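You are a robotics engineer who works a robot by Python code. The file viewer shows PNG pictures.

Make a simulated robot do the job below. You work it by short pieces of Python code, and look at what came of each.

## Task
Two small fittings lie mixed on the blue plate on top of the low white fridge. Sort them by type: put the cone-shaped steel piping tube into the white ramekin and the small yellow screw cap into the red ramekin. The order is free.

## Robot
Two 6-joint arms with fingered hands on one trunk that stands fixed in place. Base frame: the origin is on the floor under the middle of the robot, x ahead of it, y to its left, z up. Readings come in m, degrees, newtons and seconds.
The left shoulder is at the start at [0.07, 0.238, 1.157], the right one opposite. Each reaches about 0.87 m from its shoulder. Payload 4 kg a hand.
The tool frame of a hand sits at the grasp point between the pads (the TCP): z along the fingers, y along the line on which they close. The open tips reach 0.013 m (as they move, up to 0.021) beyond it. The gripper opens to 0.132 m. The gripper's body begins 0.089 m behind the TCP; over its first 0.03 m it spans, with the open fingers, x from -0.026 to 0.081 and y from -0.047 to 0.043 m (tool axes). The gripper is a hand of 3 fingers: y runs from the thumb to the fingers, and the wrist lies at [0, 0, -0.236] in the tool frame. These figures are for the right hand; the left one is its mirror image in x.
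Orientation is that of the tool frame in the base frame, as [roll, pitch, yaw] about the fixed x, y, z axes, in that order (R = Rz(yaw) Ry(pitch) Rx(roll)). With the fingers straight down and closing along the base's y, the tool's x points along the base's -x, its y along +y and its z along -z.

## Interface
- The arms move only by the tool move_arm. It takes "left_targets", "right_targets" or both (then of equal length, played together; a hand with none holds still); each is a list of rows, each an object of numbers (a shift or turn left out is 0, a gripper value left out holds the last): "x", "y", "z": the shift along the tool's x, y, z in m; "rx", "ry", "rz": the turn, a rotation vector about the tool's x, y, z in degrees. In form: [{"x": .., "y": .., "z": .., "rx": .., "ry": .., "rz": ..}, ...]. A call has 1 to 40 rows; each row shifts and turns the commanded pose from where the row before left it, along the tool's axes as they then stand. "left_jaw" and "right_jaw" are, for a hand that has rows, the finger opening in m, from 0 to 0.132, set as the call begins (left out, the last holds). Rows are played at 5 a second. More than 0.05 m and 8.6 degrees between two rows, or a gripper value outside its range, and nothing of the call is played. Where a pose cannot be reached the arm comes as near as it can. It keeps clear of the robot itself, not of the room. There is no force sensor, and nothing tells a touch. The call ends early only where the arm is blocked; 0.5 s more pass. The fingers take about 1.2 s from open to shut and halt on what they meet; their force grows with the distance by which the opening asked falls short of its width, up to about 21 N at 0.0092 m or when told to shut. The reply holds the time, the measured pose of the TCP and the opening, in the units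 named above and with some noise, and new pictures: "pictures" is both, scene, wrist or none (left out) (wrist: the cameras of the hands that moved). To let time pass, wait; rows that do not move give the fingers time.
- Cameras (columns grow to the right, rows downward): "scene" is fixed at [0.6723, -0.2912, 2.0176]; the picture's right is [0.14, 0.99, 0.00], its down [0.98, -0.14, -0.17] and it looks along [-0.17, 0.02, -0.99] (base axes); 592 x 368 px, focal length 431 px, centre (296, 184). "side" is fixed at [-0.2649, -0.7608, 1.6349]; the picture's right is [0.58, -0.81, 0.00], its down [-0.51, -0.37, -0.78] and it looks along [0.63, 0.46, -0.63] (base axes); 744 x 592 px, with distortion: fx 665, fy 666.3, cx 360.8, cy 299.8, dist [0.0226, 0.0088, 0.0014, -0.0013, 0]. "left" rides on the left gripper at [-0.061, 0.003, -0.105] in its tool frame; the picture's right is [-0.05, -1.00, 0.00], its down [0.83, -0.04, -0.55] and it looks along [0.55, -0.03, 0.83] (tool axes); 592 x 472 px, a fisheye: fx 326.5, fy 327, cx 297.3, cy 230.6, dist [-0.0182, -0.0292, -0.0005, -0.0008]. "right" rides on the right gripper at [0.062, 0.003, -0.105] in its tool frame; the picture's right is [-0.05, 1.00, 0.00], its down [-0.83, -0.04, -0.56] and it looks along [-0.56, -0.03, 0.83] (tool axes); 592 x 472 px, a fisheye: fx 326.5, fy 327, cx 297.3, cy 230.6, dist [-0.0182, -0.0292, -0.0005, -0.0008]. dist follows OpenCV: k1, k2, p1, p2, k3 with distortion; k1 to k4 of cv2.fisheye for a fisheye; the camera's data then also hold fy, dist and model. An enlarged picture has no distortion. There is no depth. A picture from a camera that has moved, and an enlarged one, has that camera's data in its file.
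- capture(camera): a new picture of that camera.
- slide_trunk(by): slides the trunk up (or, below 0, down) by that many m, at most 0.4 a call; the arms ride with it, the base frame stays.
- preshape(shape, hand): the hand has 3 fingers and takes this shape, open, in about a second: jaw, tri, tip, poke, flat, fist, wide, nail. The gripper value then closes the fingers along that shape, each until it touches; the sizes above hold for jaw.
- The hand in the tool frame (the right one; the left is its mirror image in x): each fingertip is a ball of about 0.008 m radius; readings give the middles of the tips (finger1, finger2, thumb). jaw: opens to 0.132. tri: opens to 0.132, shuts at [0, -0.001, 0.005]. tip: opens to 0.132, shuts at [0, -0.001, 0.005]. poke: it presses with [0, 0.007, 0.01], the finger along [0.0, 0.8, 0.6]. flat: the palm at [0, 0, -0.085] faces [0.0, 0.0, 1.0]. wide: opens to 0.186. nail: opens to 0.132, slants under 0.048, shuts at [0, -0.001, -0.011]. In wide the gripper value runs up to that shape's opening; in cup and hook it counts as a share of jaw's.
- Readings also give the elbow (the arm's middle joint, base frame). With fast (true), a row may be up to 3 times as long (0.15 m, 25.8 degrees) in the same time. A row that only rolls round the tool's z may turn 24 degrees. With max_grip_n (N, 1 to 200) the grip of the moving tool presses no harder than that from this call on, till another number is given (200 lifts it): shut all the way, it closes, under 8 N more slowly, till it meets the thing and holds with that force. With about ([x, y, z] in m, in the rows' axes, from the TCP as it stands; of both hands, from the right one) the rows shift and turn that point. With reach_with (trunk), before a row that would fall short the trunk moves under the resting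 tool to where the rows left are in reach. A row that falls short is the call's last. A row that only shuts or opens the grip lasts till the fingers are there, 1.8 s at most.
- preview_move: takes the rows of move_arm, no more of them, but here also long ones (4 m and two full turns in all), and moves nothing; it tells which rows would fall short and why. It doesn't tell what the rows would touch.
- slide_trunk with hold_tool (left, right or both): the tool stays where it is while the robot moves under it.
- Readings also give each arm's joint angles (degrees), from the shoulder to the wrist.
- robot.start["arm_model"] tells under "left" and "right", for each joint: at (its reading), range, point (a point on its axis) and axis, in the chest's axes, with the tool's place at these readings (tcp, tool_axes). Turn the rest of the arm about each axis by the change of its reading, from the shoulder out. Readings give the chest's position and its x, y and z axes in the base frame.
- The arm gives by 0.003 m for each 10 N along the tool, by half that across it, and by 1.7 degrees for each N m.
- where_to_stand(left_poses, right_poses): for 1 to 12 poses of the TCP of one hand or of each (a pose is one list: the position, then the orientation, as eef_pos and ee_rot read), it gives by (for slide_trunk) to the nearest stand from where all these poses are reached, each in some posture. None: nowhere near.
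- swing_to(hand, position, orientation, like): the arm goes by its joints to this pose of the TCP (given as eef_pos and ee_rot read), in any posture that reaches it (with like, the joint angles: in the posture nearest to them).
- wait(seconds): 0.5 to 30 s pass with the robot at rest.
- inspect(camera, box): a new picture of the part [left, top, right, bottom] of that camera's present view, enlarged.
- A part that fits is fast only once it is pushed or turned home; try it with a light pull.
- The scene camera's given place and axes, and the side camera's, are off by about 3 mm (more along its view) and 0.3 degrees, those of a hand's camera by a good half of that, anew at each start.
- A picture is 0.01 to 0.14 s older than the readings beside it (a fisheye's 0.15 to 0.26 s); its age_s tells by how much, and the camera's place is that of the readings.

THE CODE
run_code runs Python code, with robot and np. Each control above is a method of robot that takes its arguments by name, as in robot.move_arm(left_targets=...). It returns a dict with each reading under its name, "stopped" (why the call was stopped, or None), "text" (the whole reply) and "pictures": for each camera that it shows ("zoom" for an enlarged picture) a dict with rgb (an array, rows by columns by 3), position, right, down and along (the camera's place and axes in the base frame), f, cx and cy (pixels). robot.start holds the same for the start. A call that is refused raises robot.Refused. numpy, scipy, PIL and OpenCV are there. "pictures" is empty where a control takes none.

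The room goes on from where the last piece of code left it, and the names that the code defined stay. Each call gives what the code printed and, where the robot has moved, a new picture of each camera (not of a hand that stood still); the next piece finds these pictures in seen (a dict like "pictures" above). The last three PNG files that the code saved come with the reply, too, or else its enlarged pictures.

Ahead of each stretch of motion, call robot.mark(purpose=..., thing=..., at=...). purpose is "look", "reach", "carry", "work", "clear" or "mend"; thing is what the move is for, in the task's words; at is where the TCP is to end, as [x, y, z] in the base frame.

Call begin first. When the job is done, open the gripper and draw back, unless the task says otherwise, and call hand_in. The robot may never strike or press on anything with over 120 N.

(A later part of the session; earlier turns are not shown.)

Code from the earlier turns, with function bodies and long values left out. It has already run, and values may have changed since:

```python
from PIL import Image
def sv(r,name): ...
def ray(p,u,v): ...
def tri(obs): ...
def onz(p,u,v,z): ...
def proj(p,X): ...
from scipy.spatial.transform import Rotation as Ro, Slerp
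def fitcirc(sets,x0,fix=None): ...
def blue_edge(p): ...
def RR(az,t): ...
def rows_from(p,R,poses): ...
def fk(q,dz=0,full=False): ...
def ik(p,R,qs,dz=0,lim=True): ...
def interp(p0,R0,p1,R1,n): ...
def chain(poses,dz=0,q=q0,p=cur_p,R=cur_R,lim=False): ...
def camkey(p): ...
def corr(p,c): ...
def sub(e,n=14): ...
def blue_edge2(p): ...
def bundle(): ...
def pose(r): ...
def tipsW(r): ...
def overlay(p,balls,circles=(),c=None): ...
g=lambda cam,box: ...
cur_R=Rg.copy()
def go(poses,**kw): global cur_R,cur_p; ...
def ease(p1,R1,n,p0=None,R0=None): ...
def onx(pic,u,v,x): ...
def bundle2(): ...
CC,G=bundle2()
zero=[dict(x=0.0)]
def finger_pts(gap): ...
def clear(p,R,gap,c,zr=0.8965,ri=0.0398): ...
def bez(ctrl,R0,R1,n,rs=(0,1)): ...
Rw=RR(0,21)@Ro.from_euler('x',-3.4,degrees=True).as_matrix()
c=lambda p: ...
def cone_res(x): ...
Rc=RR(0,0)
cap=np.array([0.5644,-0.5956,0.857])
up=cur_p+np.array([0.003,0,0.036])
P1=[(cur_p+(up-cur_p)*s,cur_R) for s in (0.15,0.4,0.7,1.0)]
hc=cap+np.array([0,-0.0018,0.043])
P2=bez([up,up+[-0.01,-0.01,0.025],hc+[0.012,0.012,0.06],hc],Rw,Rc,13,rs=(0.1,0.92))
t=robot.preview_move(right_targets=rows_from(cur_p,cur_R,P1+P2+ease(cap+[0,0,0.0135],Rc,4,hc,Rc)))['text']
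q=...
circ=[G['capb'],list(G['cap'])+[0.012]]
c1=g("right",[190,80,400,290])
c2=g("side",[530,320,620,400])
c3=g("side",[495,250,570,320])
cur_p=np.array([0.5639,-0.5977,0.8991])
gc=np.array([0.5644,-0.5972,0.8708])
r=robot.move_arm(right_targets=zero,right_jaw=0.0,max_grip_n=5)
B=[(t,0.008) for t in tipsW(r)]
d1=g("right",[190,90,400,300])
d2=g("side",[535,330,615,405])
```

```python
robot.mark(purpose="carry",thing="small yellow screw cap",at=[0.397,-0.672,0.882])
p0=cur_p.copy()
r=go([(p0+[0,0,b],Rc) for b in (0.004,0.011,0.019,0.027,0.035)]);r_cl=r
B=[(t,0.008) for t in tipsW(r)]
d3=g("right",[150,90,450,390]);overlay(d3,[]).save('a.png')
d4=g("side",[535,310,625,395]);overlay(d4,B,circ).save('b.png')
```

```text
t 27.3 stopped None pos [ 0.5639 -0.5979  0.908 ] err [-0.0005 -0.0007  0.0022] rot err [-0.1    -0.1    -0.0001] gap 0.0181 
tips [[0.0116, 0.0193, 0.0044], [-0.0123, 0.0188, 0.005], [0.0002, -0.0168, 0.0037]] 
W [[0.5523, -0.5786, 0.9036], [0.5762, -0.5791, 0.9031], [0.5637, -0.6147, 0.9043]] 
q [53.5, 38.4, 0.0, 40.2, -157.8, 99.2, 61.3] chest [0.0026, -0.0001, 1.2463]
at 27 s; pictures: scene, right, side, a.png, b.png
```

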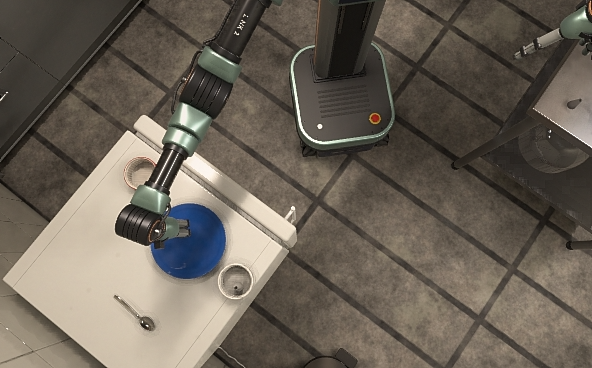

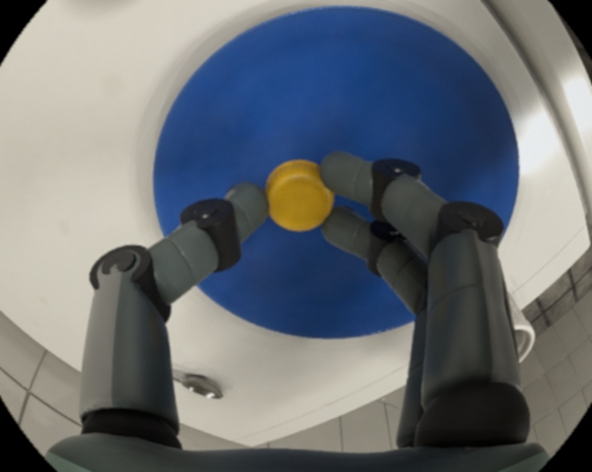

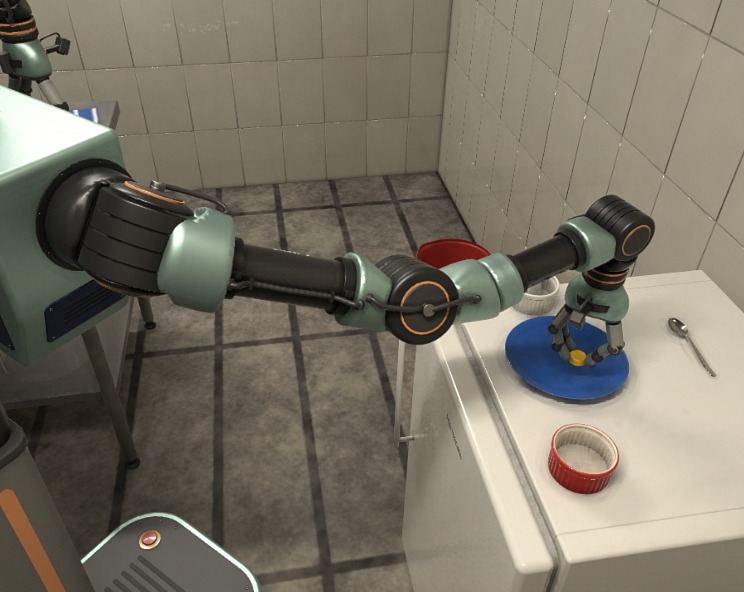

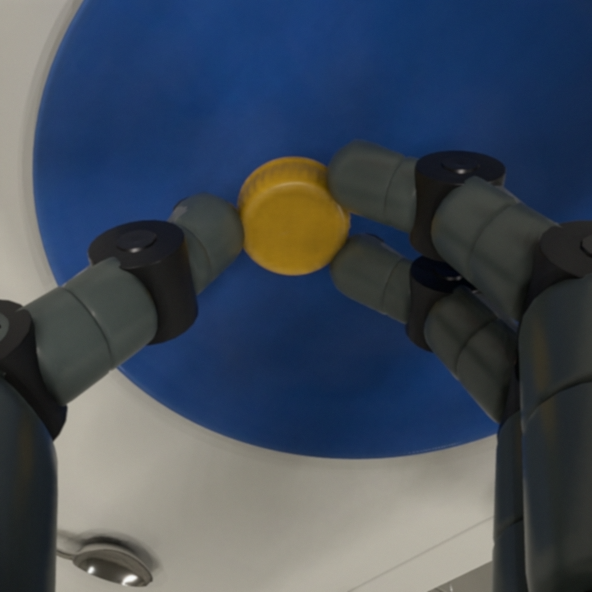

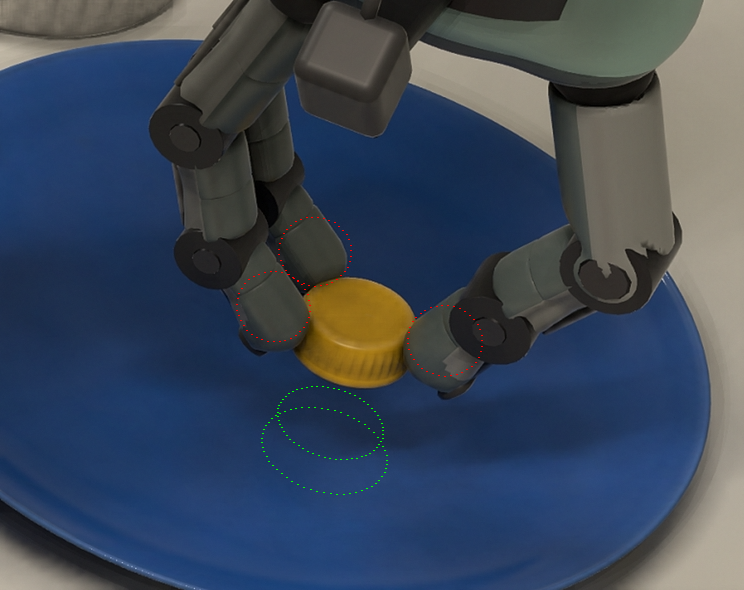

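```python
p,R=cur_p.copy(),Rc
d3c=dict(d3);d3c['position']=p+R@np.array([0.062,0.003,-0.105])
for nm,a,b in (('thumb DIP',(136,242),(490,331)),('f1 DIP',(461,165),(204,260)),('cap top',(295,228),(360,313))):
    X,e=tri([(c(d3c),*a),(c(d4),*b)]);print(nm,R.T@(X-p),e)
print('knuckle radius',np.hypot(528-490,0)/d4['f']*1.11)
cr=np.array([0.397,-0.6717])
for gap in (0.019,0.027):
    for z in (0.880,0.883,0.886,0.889):
        print(gap,z,[float(round(clear(np.r_[cr,z]+[0,oy,0],Rc,gap,cr),4)) for oy in (-0.006,-0.004,-0.003,-0.002,0)])
hr=np.r_[cr,0.922]+[0,-0.003,0]
P=bez([cur_p,cur_p+[-0.015,-0.007,0.03],hr+[0.02,0.01,0.022],hr],Rc,Rc,14)
print(np.array([p for p,_ in P]))
PP=P+ease(hr-[0,0,0.04],Rc,5,hr,Rc)+ease(hr+[0.0,0.02,0.07],Rc,5,hr-[0,0,0.04],Rc)
print(robot.preview_move(right_targets=rows_from(cur_p,cur_R,PP))['text'])
q=np.array(r['right_joint angles'])
for p_,R_ in PP:
    q,e=ik(p_,R_,q,0.09,False);print(np.round(q),round(e,1))
```

```text
thumb DIP [ 0.0102 -0.0281 -0.0151] [0.0003, 0.0003]
f1 DIP [ 0.02    0.0341 -0.0097] [0.0002, 0.0002]
cap top [0.001  0.002  0.0035] [0.0001, 0.0001]
knuckle radius 0.009106217616580313
0.019 0.88 [-0.0028, -0.0021, -0.0016, -0.0024, -0.0028]
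0.019 0.883 [-0.0013, -0.0007, -0.0003, -0.0011, -0.0013]
0.019 0.886 [-0.0001, 0.0014, 0.0013, 0.0006, 0.0003]
0.019 0.889 [0.0011, 0.0031, 0.0035, 0.0033, 0.0026]
0.027 0.88 [-0.0046, -0.0037, -0.003, -0.0039, -0.0043]
0.027 0.883 [-0.0031, -0.0019, -0.0016, -0.0022, -0.0027]
0.027 0.886 [-0.0025, -0.001, -0.0001, -0.0003, -0.0005]
0.027 0.889 [-0.0015, -0.0003, 0.0006, 0.0015, 0.0008]
[[ 0.5606 -0.599   0.9109]
 [ 0.5531 -0.6024  0.9164]
 [ 0.5425 -0.6073  0.9214]
 [ 0.5295 -0.6133  0.9256]
 [ 0.5148 -0.62    0.929 ]
 [ 0.4989 -0.6273  0.9316]
 [ 0.4825 -0.6349  0.9334]
 [ 0.466  -0.6425  0.9343]
 [ 0.45   -0.6499  0.9344]
 [ 0.435  -0.6568  0.9335]
 [ 0.4216 -0.663   0.9318]
 [ 0.4103 -0.6683  0.9292]
 [ 0.4019 -0.6723  0.9257]
 [ 0.397  -0.6747  0.922 ]]
right hand would fall short: row 24 (row 24: the arm can't take that pose from this posture; short by 0.017 m and 0.0 degrees; the last pose is in reach with the trunk moved by 0.05 m; with reach_with the robot looks for a place from which the rows are in reach)
right fingertips at the last pose, as now bent (base frame): [[0.385, -0.636, 0.988], [0.409, -0.636, 0.988], [0.397, -0.672, 0.989]]
[  53.   39.    0.   41. -158.  100.   61.] 0.0
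[  52.   40.    0.   44. -156.  101.   62.] 0.0
[  49.   42.    0.   47. -153.  103.   63.] 0.0
[  46.   44.    0.   51. -150.  104.   63.] 0.0
[  43.   47.    0.   55. -146.  105.   64.] 0.0
[  39.   50.    0.   58. -142.  106.   65.] 0.0
[  35.   53.    0.   61. -137.  106.   67.] 0.0
[  31.   56.    0.   64. -132.  105.   68.] 0.0
[  26.   60.    0.   66. -127.  103.   69.] 0.0
[  22.   64.    0.   68. -122.  101.   70.] 0.0
[  17.   68.    0.   69. -117.   98.   71.] 0.0
[  12.   71.    0.   70. -112.   95.   71.] 0.0
[   8.   74.    0.   71. -108.   92.   72.] 0.0
[   5.   75.    0.   71. -106.   90.   72.] 0.0
[   5.   74.    0.   71. -106.   90.   71.] 0.0
[   5.   73.    0.   70. -108.   89.   71.] 0.0
[   6.   72.    0.   69. -109.   89.   70.] 0.0
[   6.   70.    0.   69. -110.   89.   70.] 0.0
[   6.   70.    0.   68. -111.   88.   69.] 0.0
[   5.   72.    0.   70. -108.   89.   71.] 0.0
[   2.   77.    0.   73. -103.   88.   73.] 0.0
[ -1.  83.   0.  76. -97.  87.  76.] 0.0
[ -6.  90.   0.  77. -89.  84.  77.] 1.2
[ -3.  90.   0.  77. -89.  87.  77.] 2.7
at 27 s; pictures: scene, side
```

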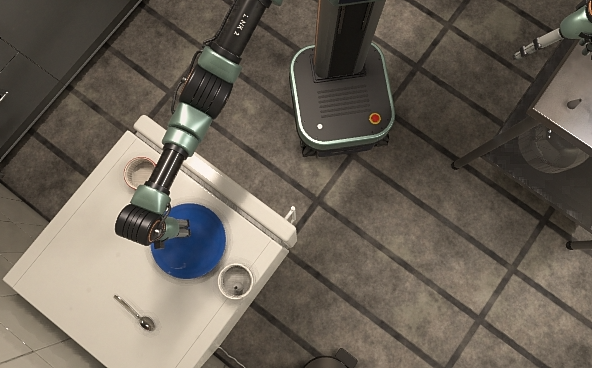

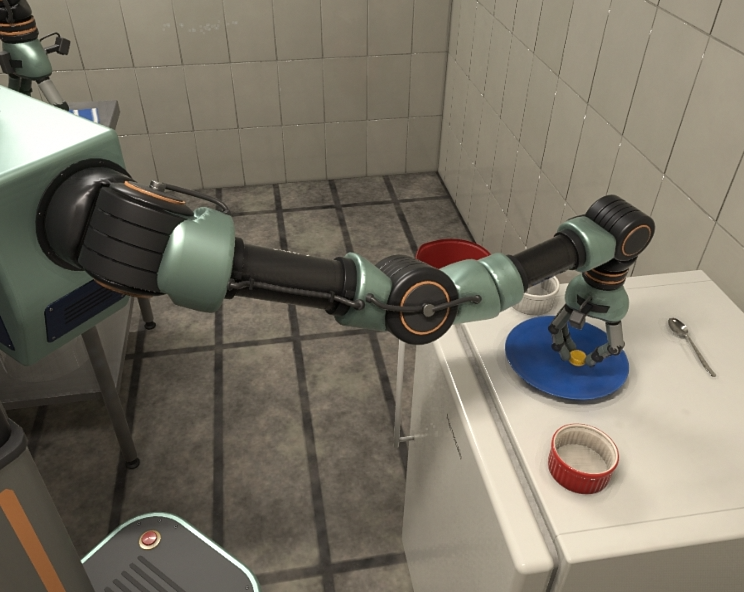

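```python
print('PIP thumb',onx(d4,603,278,0.012),'PIP f1',onx(d4,182,138,0.022))
Pt=onx(d4,603,278,0.012);Pf=onx(d4,182,138,0.022)
U=np.random.RandomState(0).normal(size=(150,3));U/=np.linalg.norm(U,axis=1)[:,None]
def finger_pts(gap):
    P=[];dg=(gap-0.019)/2
    for x,sg in ((0.012,1),(-0.012,1),(0,-1)):
        if sg>0: tip=np.array([x,0.0195+dg,0.0055]);dip=np.array([x,0.0341+dg*0.7,-0.0100-dg*0.2]);pip=np.array([x,Pf[1]+dg*0.35,Pf[2]])
        else: tip=np.array([x,-0.0185-dg,0.005]);dip=np.array([x,-0.0281-dg*0.8,-0.0151]);pip=np.array([x,Pt[1]-dg*0.45,Pt[2]])
        for t in np.linspace(0,1,6): P.append(tip+(dip-tip)*t+U*0.008);P.append(dip+(pip-dip)*t+U*0.009)
        for c_,rad,h in ((dip,0.009,0.0092),(pip,0.0105,0.011)):
            for xx in (-h,0,h): P.append(np.array([c_+[xx,rad*np.cos(a),rad*np.sin(a)] for a in np.linspace(0,6.28,36)]))
    return np.vstack(P)
FP=finger_pts(0.026)
def clear2(p,R,cc):
    W=p+FP@R.T;rr=np.hypot(W[:,0]-cc[0],W[:,1]-cc[1])
    a=0.0425-rr;b=W[:,2]-0.8945
    return (np.where(b>0,np.hypot(a,b),a)-0.0025).min()
for roll in (-30,-20,-10,0,10,20,30):
    Rr=Rc@Ro.from_euler('x',roll,degrees=True).as_matrix();best=None
    for oy in np.arange(-0.022,0.018,0.001):
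        z=0.905
        while z>0.87 and clear2(np.r_[cr,z-0.0005]+[0,oy,0],Rr,cr)>0.0015: z-=0.0005
        if best is None or z<best[0]: best=(z,oy)
    print(roll,np.round(best,4),'cap bottom over floor',round(best[0]+(Rr@[0,0.002,0.0138])[2]-0.0143*abs(np.sin(np.radians(roll)))-0.8578,4))
```

```text
PIP thumb [ 0.012  -0.0472 -0.0429] PIP f1 [ 0.022   0.0452 -0.0426]
-30 [0.8995 0.015 ] cap bottom over floor 0.0236
-20 [0.897 0.005] cap bottom over floor 0.022
-10 [0.894 0.001] cap bottom over floor 0.0205
0 [ 0.896 -0.005] cap bottom over floor 0.0244
10 [ 0.901 -0.009] cap bottom over floor 0.0268
20 [ 0.902 -0.014] cap bottom over floor 0.0257
30 [ 0.9   -0.022] cap bottom over floor 0.0221
at 27 s; pictures: none, as the robot has not moved
```

```python
qr=np.array([6,70,0,68,-111,88,69.])
for az in (0,20,40,60):
    for roll in (-5,-8):
        Rr=RR(az,0)@Ro.from_euler('x',roll,degrees=True).as_matrix()
        print(az,roll,[(np.round(q).tolist(),round(e,1)) for q,e in (ik(np.r_[cr,z],Rr,qr,0.09,False) for z in (0.893,0.925))])
for roll in (-5,-8):
    Rr=Rc@Ro.from_euler('x',roll,degrees=True).as_matrix()
    for z in (0.891,0.893,0.895): print(roll,z,[float(round(clear2(np.r_[cr,z]+[0,oy,0],Rr,cr),4)) for oy in (-0.004,-0.003,-0.002,-0.001,0,0.001,0.002)])
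```

```text
0 -5 [([11.0, 69.0, 0.0, 64.0, -109.0, 93.0, 66.0], np.float64(0.0)), ([11.0, 72.0, 0.0, 66.0, -106.0, 95.0, 67.0], np.float64(0.0))]
0 -8 [([15.0, 67.0, 0.0, 59.0, -110.0, 95.0, 62.0], np.float64(0.0)), ([15.0, 70.0, 0.0, 62.0, -107.0, 98.0, 64.0], np.float64(0.0))]
20 -5 [([14.0, 67.0, 0.0, 62.0, -113.0, 96.0, 45.0], np.float64(0.0)), ([14.0, 70.0, 0.0, 65.0, -111.0, 98.0, 47.0], np.float64(0.0))]
20 -8 [([19.0, 64.0, 0.0, 57.0, -117.0, 99.0, 41.0], np.float64(0.0)), ([20.0, 67.0, 0.0, 60.0, -114.0, 102.0, 43.0], np.float64(0.0))]
40 -5 [([16.0, 65.0, 0.0, 62.0, -117.0, 98.0, 25.0], np.float64(0.0)), ([17.0, 68.0, 0.0, 64.0, -114.0, 100.0, 26.0], np.float64(0.0))]
40 -8 [([22.0, 62.0, 0.0, 57.0, -122.0, 102.0, 21.0], np.float64(0.0)), ([23.0, 65.0, 0.0, 59.0, -120.0, 105.0, 23.0], np.float64(0.0))]
60 -5 [([17.0, 64.0, 0.0, 63.0, -120.0, 99.0, 5.0], np.float64(0.0)), ([17.0, 67.0, 0.0, 65.0, -117.0, 102.0, 7.0], np.float64(0.0))]
60 -8 [([23.0, 61.0, 0.0, 58.0, -126.0, 103.0, 2.0], np.float64(0.0)), ([24.0, 63.0, 0.0, 60.0, -124.0, 107.0, 3.0], np.float64(0.0))]
-5 0.891 [-0.0011, -0.0005, -0.0005, -0.0009, -0.0009, -0.0011, -0.0019]
-5 0.893 [0.0006, 0.0011, 0.0013, 0.0011, 0.0007, -0.0, -0.0008]
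-5 0.895 [0.0014, 0.0023, 0.0032, 0.0026, 0.0017, 0.0009, 0.0002]
-8 0.891 [-0.0029, -0.002, -0.0016, -0.0009, -0.0001, 0.0001, -0.0007]
-8 0.893 [-0.0011, -0.0006, -0.0001, 0.0006, 0.0012, 0.001, 0.0002]
-8 0.895 [0.0005, 0.0011, 0.0016, 0.0021, 0.0027, 0.002, 0.0012]
at 27 s; pictures: none, as the robot has not moved
```

```python
Rr=Rc@Ro.from_euler('x',-6,degrees=True).as_matrix()
pr_=np.r_[cr,0.8935]+[0,-0.0013,0]
hr=pr_+[0,0,0.024]
P=bez([cur_p,cur_p+[-0.015,-0.007,0.03],hr+[0.02,0.01,0.026],hr],Rc,Rr,14)
t=robot.preview_move(right_targets=rows_from(cur_p,cur_R,P+ease(pr_,Rr,4,hr,Rr)))['text'];print(t)
if 'every row is in reach' in t:
    r=go(P);r_r=r
    B=[(t,0.008) for t in tipsW(r)]
    e1=g("right",[150,50,450,350]);overlay(e1,B,[G['red']]).save('a.png')
    e2=g("side",[530,395,650,500]);overlay(e2,B,[G['red']]).save('b.png')
    e3=g("scene",[105,140,185,205]);overlay(e3,B,[G['red']]).save('c.png')
    print(e1['position'],pose(r)[0]+pose(r)[1]@np.array([0.062,0.003,-0.105]))
```

```text
every row is in reach
right fingertips at the last pose, as now bent (base frame): [[0.385, -0.654, 0.891], [0.409, -0.654, 0.891], [0.397, -0.69, 0.888]]
t 31.1 stopped None pos [ 0.3967 -0.6733  0.917 ] err [-0.0003 -0.0003 -0.0005] rot err [ 0.1 -0.   0. ] gap 0.018 
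tips [[0.0116, 0.0193, 0.0044], [-0.0123, 0.0188, 0.005], [0.0002, -0.0168, 0.0037]] 
W [[0.3851, -0.6536, 0.9146], [0.409, -0.6541, 0.914], [0.3965, -0.6896, 0.9116]] 
q [10.9, 71.7, 0.0, 64.5, -105.8, 94.6, 66.1] chest [0.0022, -0.0004, 1.2464]
[ 0.3371 -0.6818  1.0228] [ 0.3347 -0.6811  1.0218]
at 31 s; pictures: scene, right, side, a.png, b.png, c.png
```

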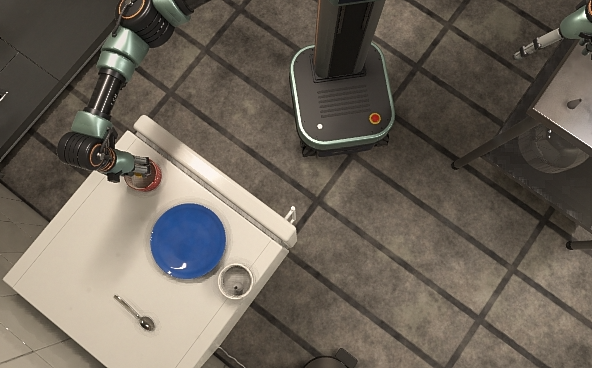

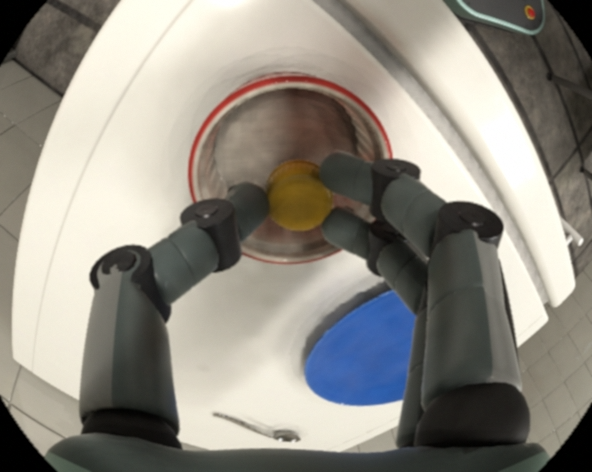

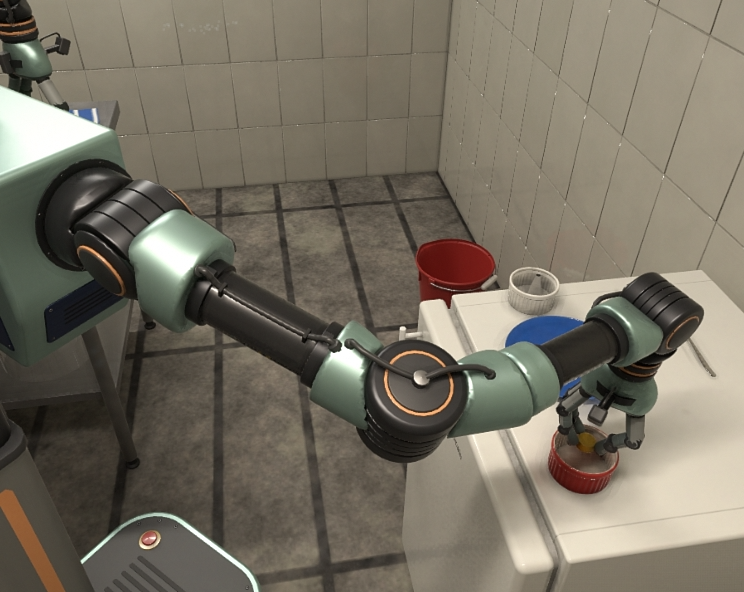

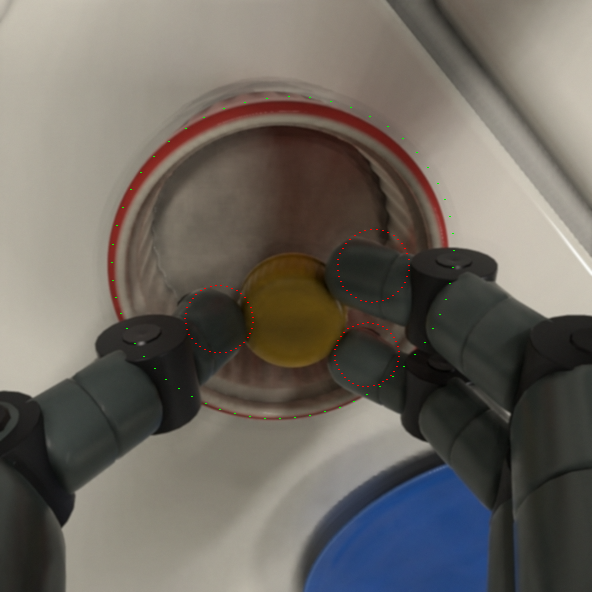

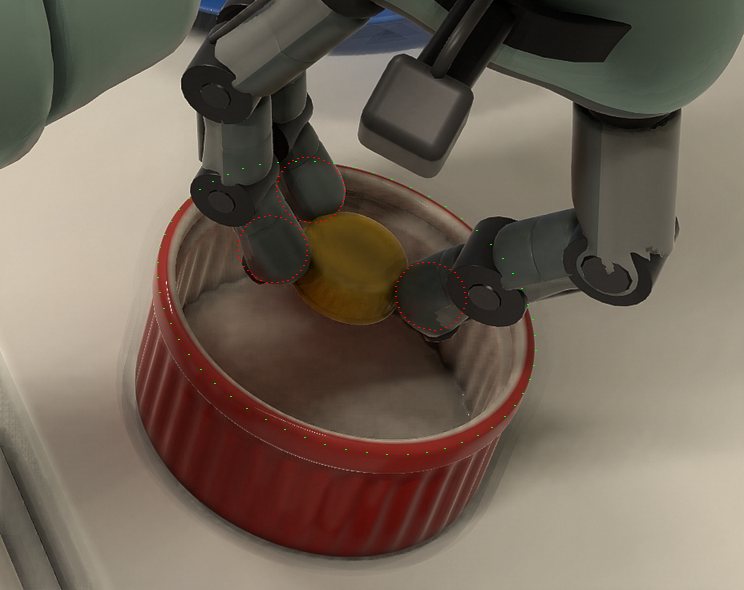

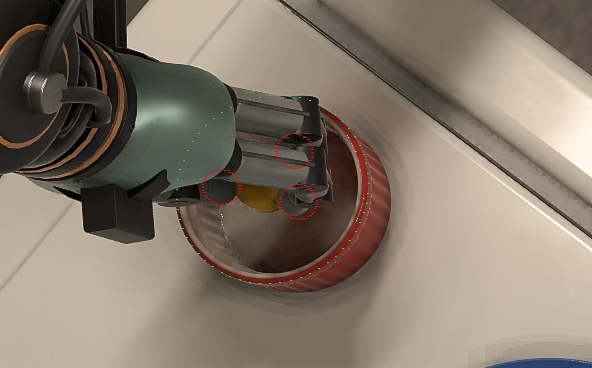

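```python
r=go(ease(pr_+[0,0.0003,0.0003],Rr,4))
r=robot.move_arm(right_targets=[dict(x=0.0)]*2,right_jaw=0.028)
print(r['right_eef_pos'],r['right_finger_gap'],r['right_fingertips'],r['stopped'])
B=[(t,0.008) for t in tipsW(r)]
e1=g("right",[150,50,450,350]);overlay(e1,[]).save('a.png')
e2=g("side",[530,395,650,500]);overlay(e2,[],[G['red']]).save('b.png')
```

```text
t 32.3 stopped None pos [ 0.3962 -0.6734  0.8943] err [-0.0008 -0.0007  0.0005] rot err [ 0.1 -0.   0. ] gap 0.018 
tips [[0.0116, 0.0193, 0.0044], [-0.0123, 0.0188, 0.005], [0.0002, -0.0168, 0.0037]] 
W [[0.3846, -0.6537, 0.8919], [0.4085, -0.6542, 0.8913], [0.396, -0.6897, 0.8889]] 
q [11.2, 68.9, 0.0, 62.7, -108.5, 93.1, 64.7] chest [0.0024, -0.0004, 1.2464]
[0.3962, -0.6731, 0.8946] 0.026 [[0.0112, 0.0231, 0.0061], [-0.0122, 0.0225, 0.0053], [-0.0004, -0.0226, 0.0051]] None
at 34 s; pictures: scene, right, side, a.png, b.png
```

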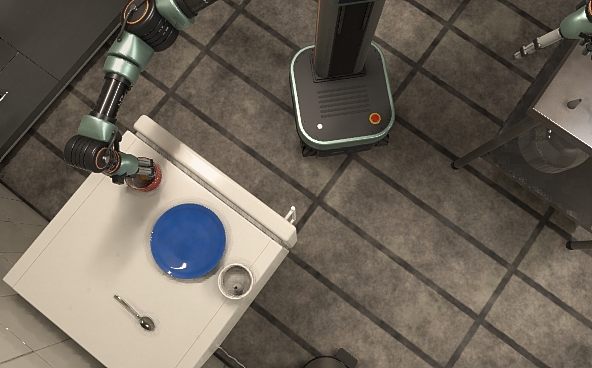

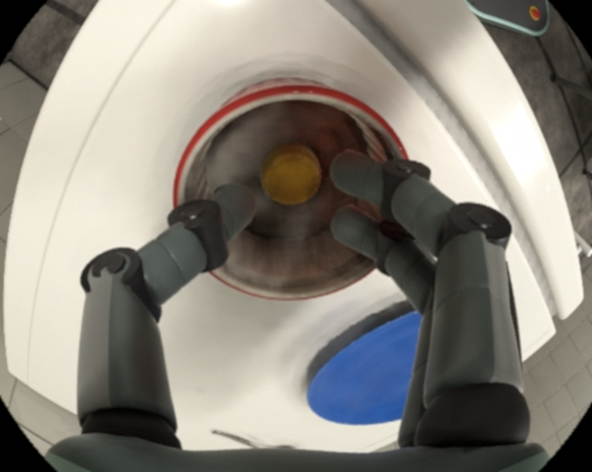

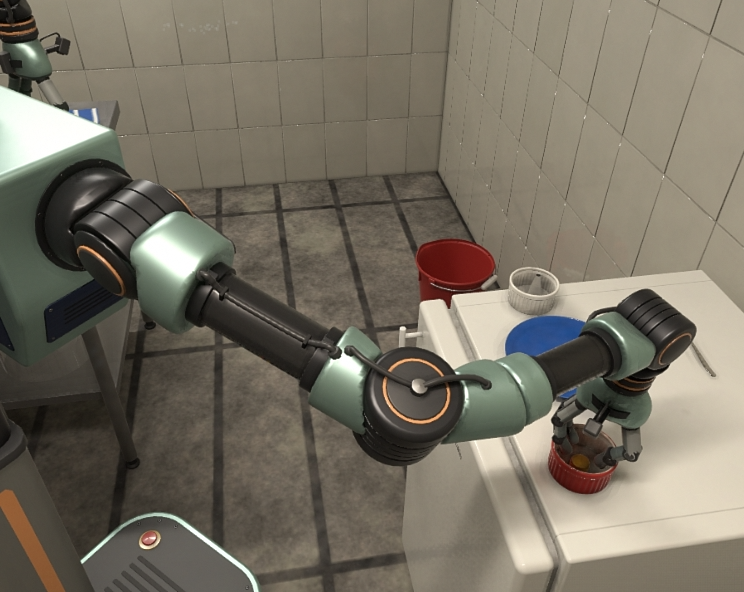

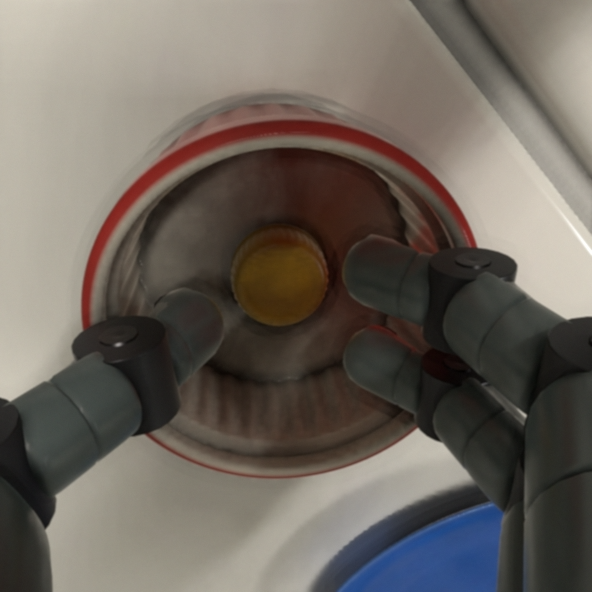

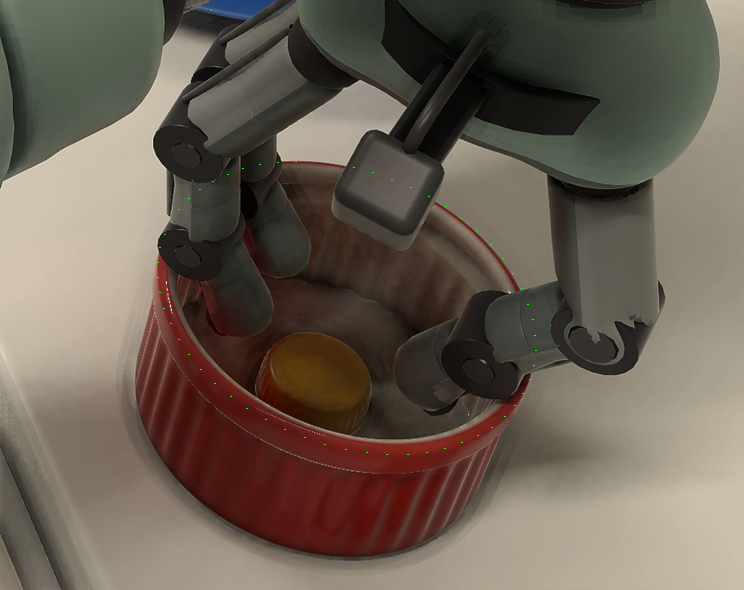

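```python
up=cur_p+[0,0,0.036]
P1=[(cur_p+(up-cur_p)*s,Rr) for s in (0.15,0.4,0.7,1.0)]
end=np.array([0.385,-0.60,1.01]);Re=RR(0,6)@Ro.from_euler('x',-6,degrees=True).as_matrix()
P2=bez([up,up+[0,0.005,0.045],end],Rr,Re,7)
t=robot.preview_move(right_targets=rows_from(cur_p,cur_R,P1+P2))['text'];print(t)
q=np.array(r['right_joint angles']);ok=True
for p_,R_ in P1+P2:
    q,e=ik(p_,R_,q,0.09,False);print(np.round(q),round(e,1));ok&=(e<0.1 and q[1]<84 and q[5]<113)
if 'every row is in reach' in t and ok:
    robot.mark(purpose="clear",thing="small yellow screw cap",at=[float(v) for v in end])
    r=go(P1);r=go(P2,right_jaw=0.132)
    o1=g("scene",[110,140,270,310]);Image.fromarray(o1['rgb']).save('a.png')
    o2=g("side",[470,250,650,500]);Image.fromarray(o2['rgb']).save('b.png')
```

```text
right hand would fall short: row 7, 8, 9, 10, 11 (row 7: the arm can't take that pose from this posture; short by 0.01 m and 1.0 degrees; the last pose is in reach with the trunk moved by -0.2 m; with reach_with the robot looks for a place from which the rows are in reach)
right fingertips at the last pose, as now bent (base frame): [[0.373, -0.577, 1.006], [0.397, -0.578, 1.009], [0.386, -0.623, 1.003]]
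[  12.   69.    0.   62. -109.   94.   65.] 0.0
[  12.   70.    0.   63. -108.   95.   65.] 0.0
[  12.   71.    0.   64. -107.   95.   66.] 0.0
[  12.   72.    0.   64. -106.   96.   66.] 0.0
[  10.   74.    0.   66. -103.   95.   67.] 0.0
[  5.  80.   0.  69. -95.  91.  70.] 0.0
[ -7.  90.   0.  73. -81.  83.  72.] 3.8
[ -5.  90.   0.  75. -82.  86.  74.] 12.7
[ -3.  90.   0.  77. -82.  89.  76.] 20.9
[ -1.  90.   0.  80. -82.  90.  79.] 27.4
[ -1.  90.   0.  81. -82.  91.  80.] 31.1
at 34 s; pictures: scene, side
```

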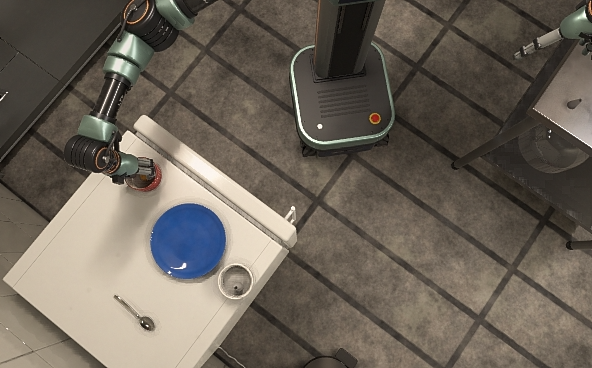

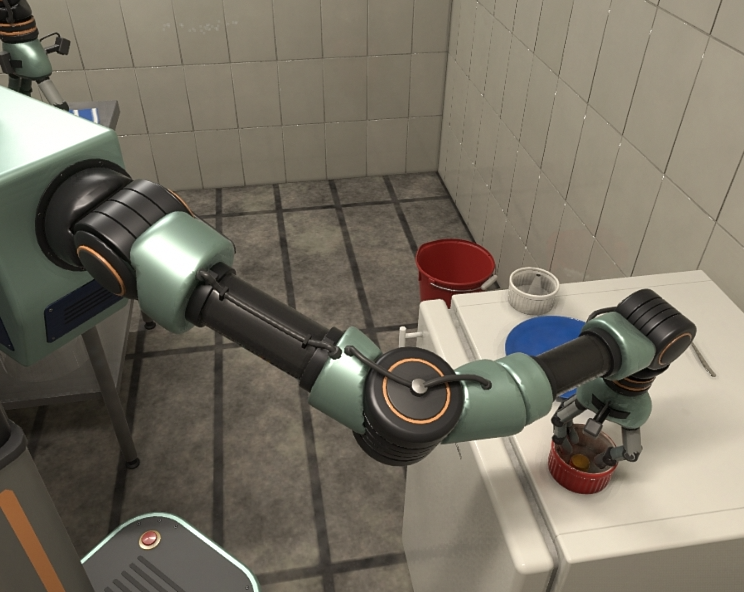

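```python
done=False
for end in ([0.405,-0.655,1.0],[0.415,-0.65,1.0],[0.425,-0.645,1.0]):
    end=np.array(end);P2=bez([up,up+[0,0,0.035],end],Rr,Rr,6)
    q=np.array(r['right_joint angles']);ok=True
    for p_,R_ in P1+P2:
        q,e=ik(p_,R_,q,0.09,False);ok&=(e<0.1 and q[1]<80 and q[5]<112)
    t=robot.preview_move(right_targets=rows_from(cur_p,cur_R,P1+P2))['text'];print(end,np.round(q),ok,t[:40])
    if ok and 'every row is in reach' in t: done=True;break
if done:
    robot.mark(purpose="clear",thing="small yellow screw cap",at=[float(v) for v in end])
    r=go(P1);r=go(P2,right_jaw=0.132)
    o1=g("scene",[110,140,270,310]);Image.fromarray(o1['rgb']).save('a.png')
    o2=g("side",[470,250,650,500]);Image.fromarray(o2['rgb']).save('b.png')
```

```text
[ 0.405 -0.655  1.   ] [  17.   76.    0.   70. -103.  103.   72.] True every row is in reach
right fingertips a
t 34.8 stopped None pos [ 0.3968 -0.6736  0.9294] err [-0.0002 -0.0009 -0.0004] rot err [ 0.1 -0.   0. ] gap 0.0276 
tips [[0.0112, 0.0231, 0.0061], [-0.0122, 0.0225, 0.0053], [0.0006, -0.0224, 0.0036]] 
W [[0.3856, -0.65, 0.9257], [0.409, -0.6507, 0.9264], [0.3962, -0.6955, 0.9235]] 
q [11.1, 72.9, 0.0, 65.2, -104.7, 95.3, 66.7] chest [0.0023, -0.0003, 1.2464]
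t 36.3 stopped None pos [ 0.4049 -0.6556  0.9998] err [-0.0001 -0.0006 -0.0002] rot err [ 0.2     0.0206 -0.1989] gap 0.1304 
tips [[0.0121, 0.0743, 0.0052], [-0.0123, 0.0738, 0.0055], [0.0001, -0.0752, 0.0039]] 
W [[0.3925, -0.5812, 1.0021], [0.4169, -0.5816, 1.0018], [0.4051, -0.73, 0.9883]] 
q [15.3, 77.6, 0.0, 71.1, -101.0, 102.3, 72.3] chest [0.0023, -0.0003, 1.2464]
at 36 s; pictures: scene, right, side, a.png, b.png
```

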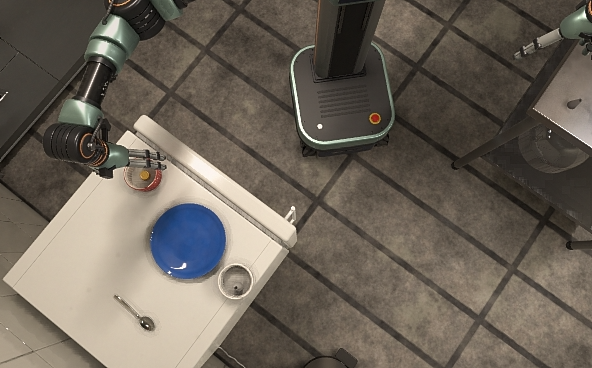

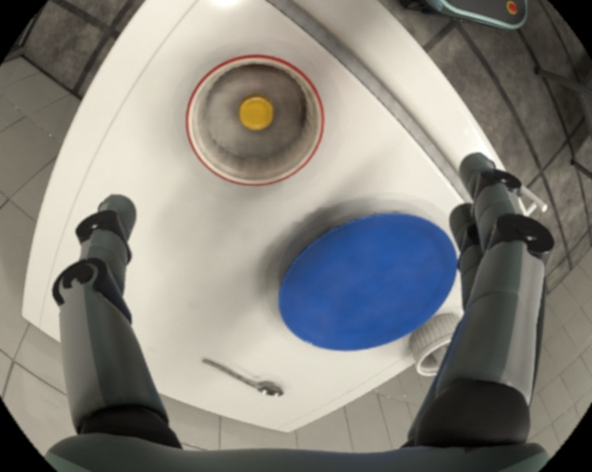

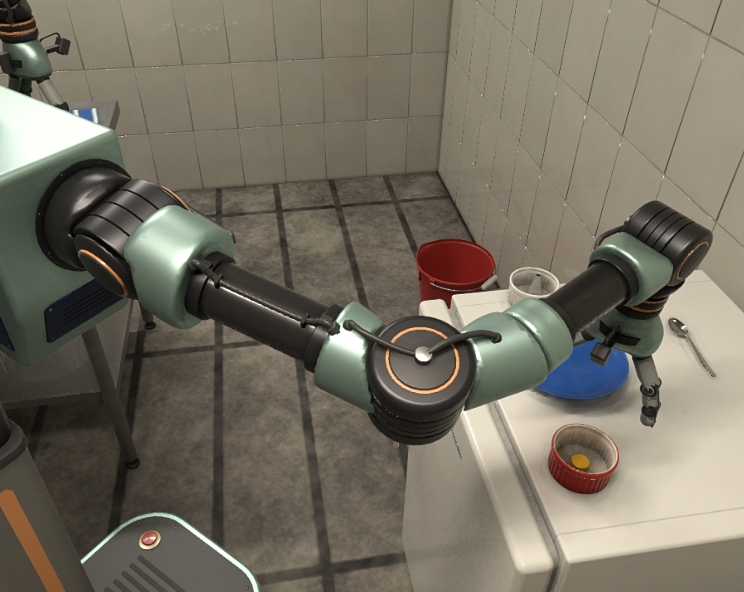

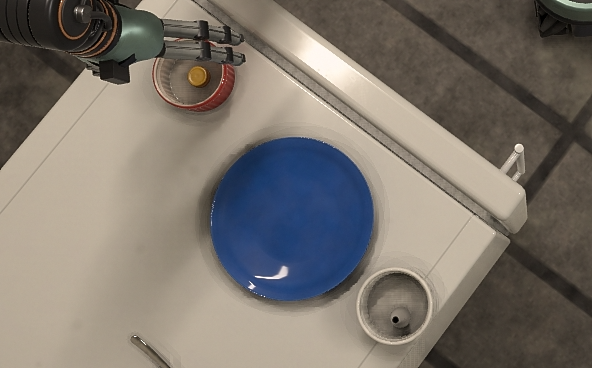

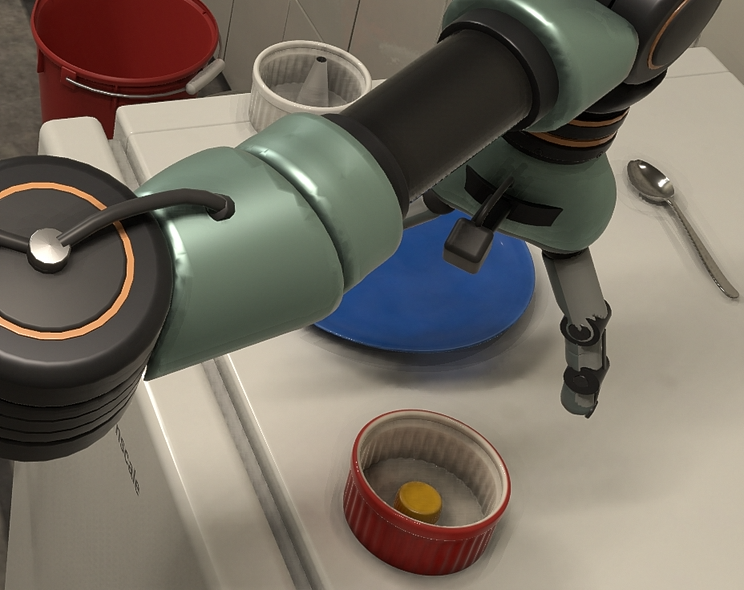

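Request:
hand_in()

```text
Handed in.
```

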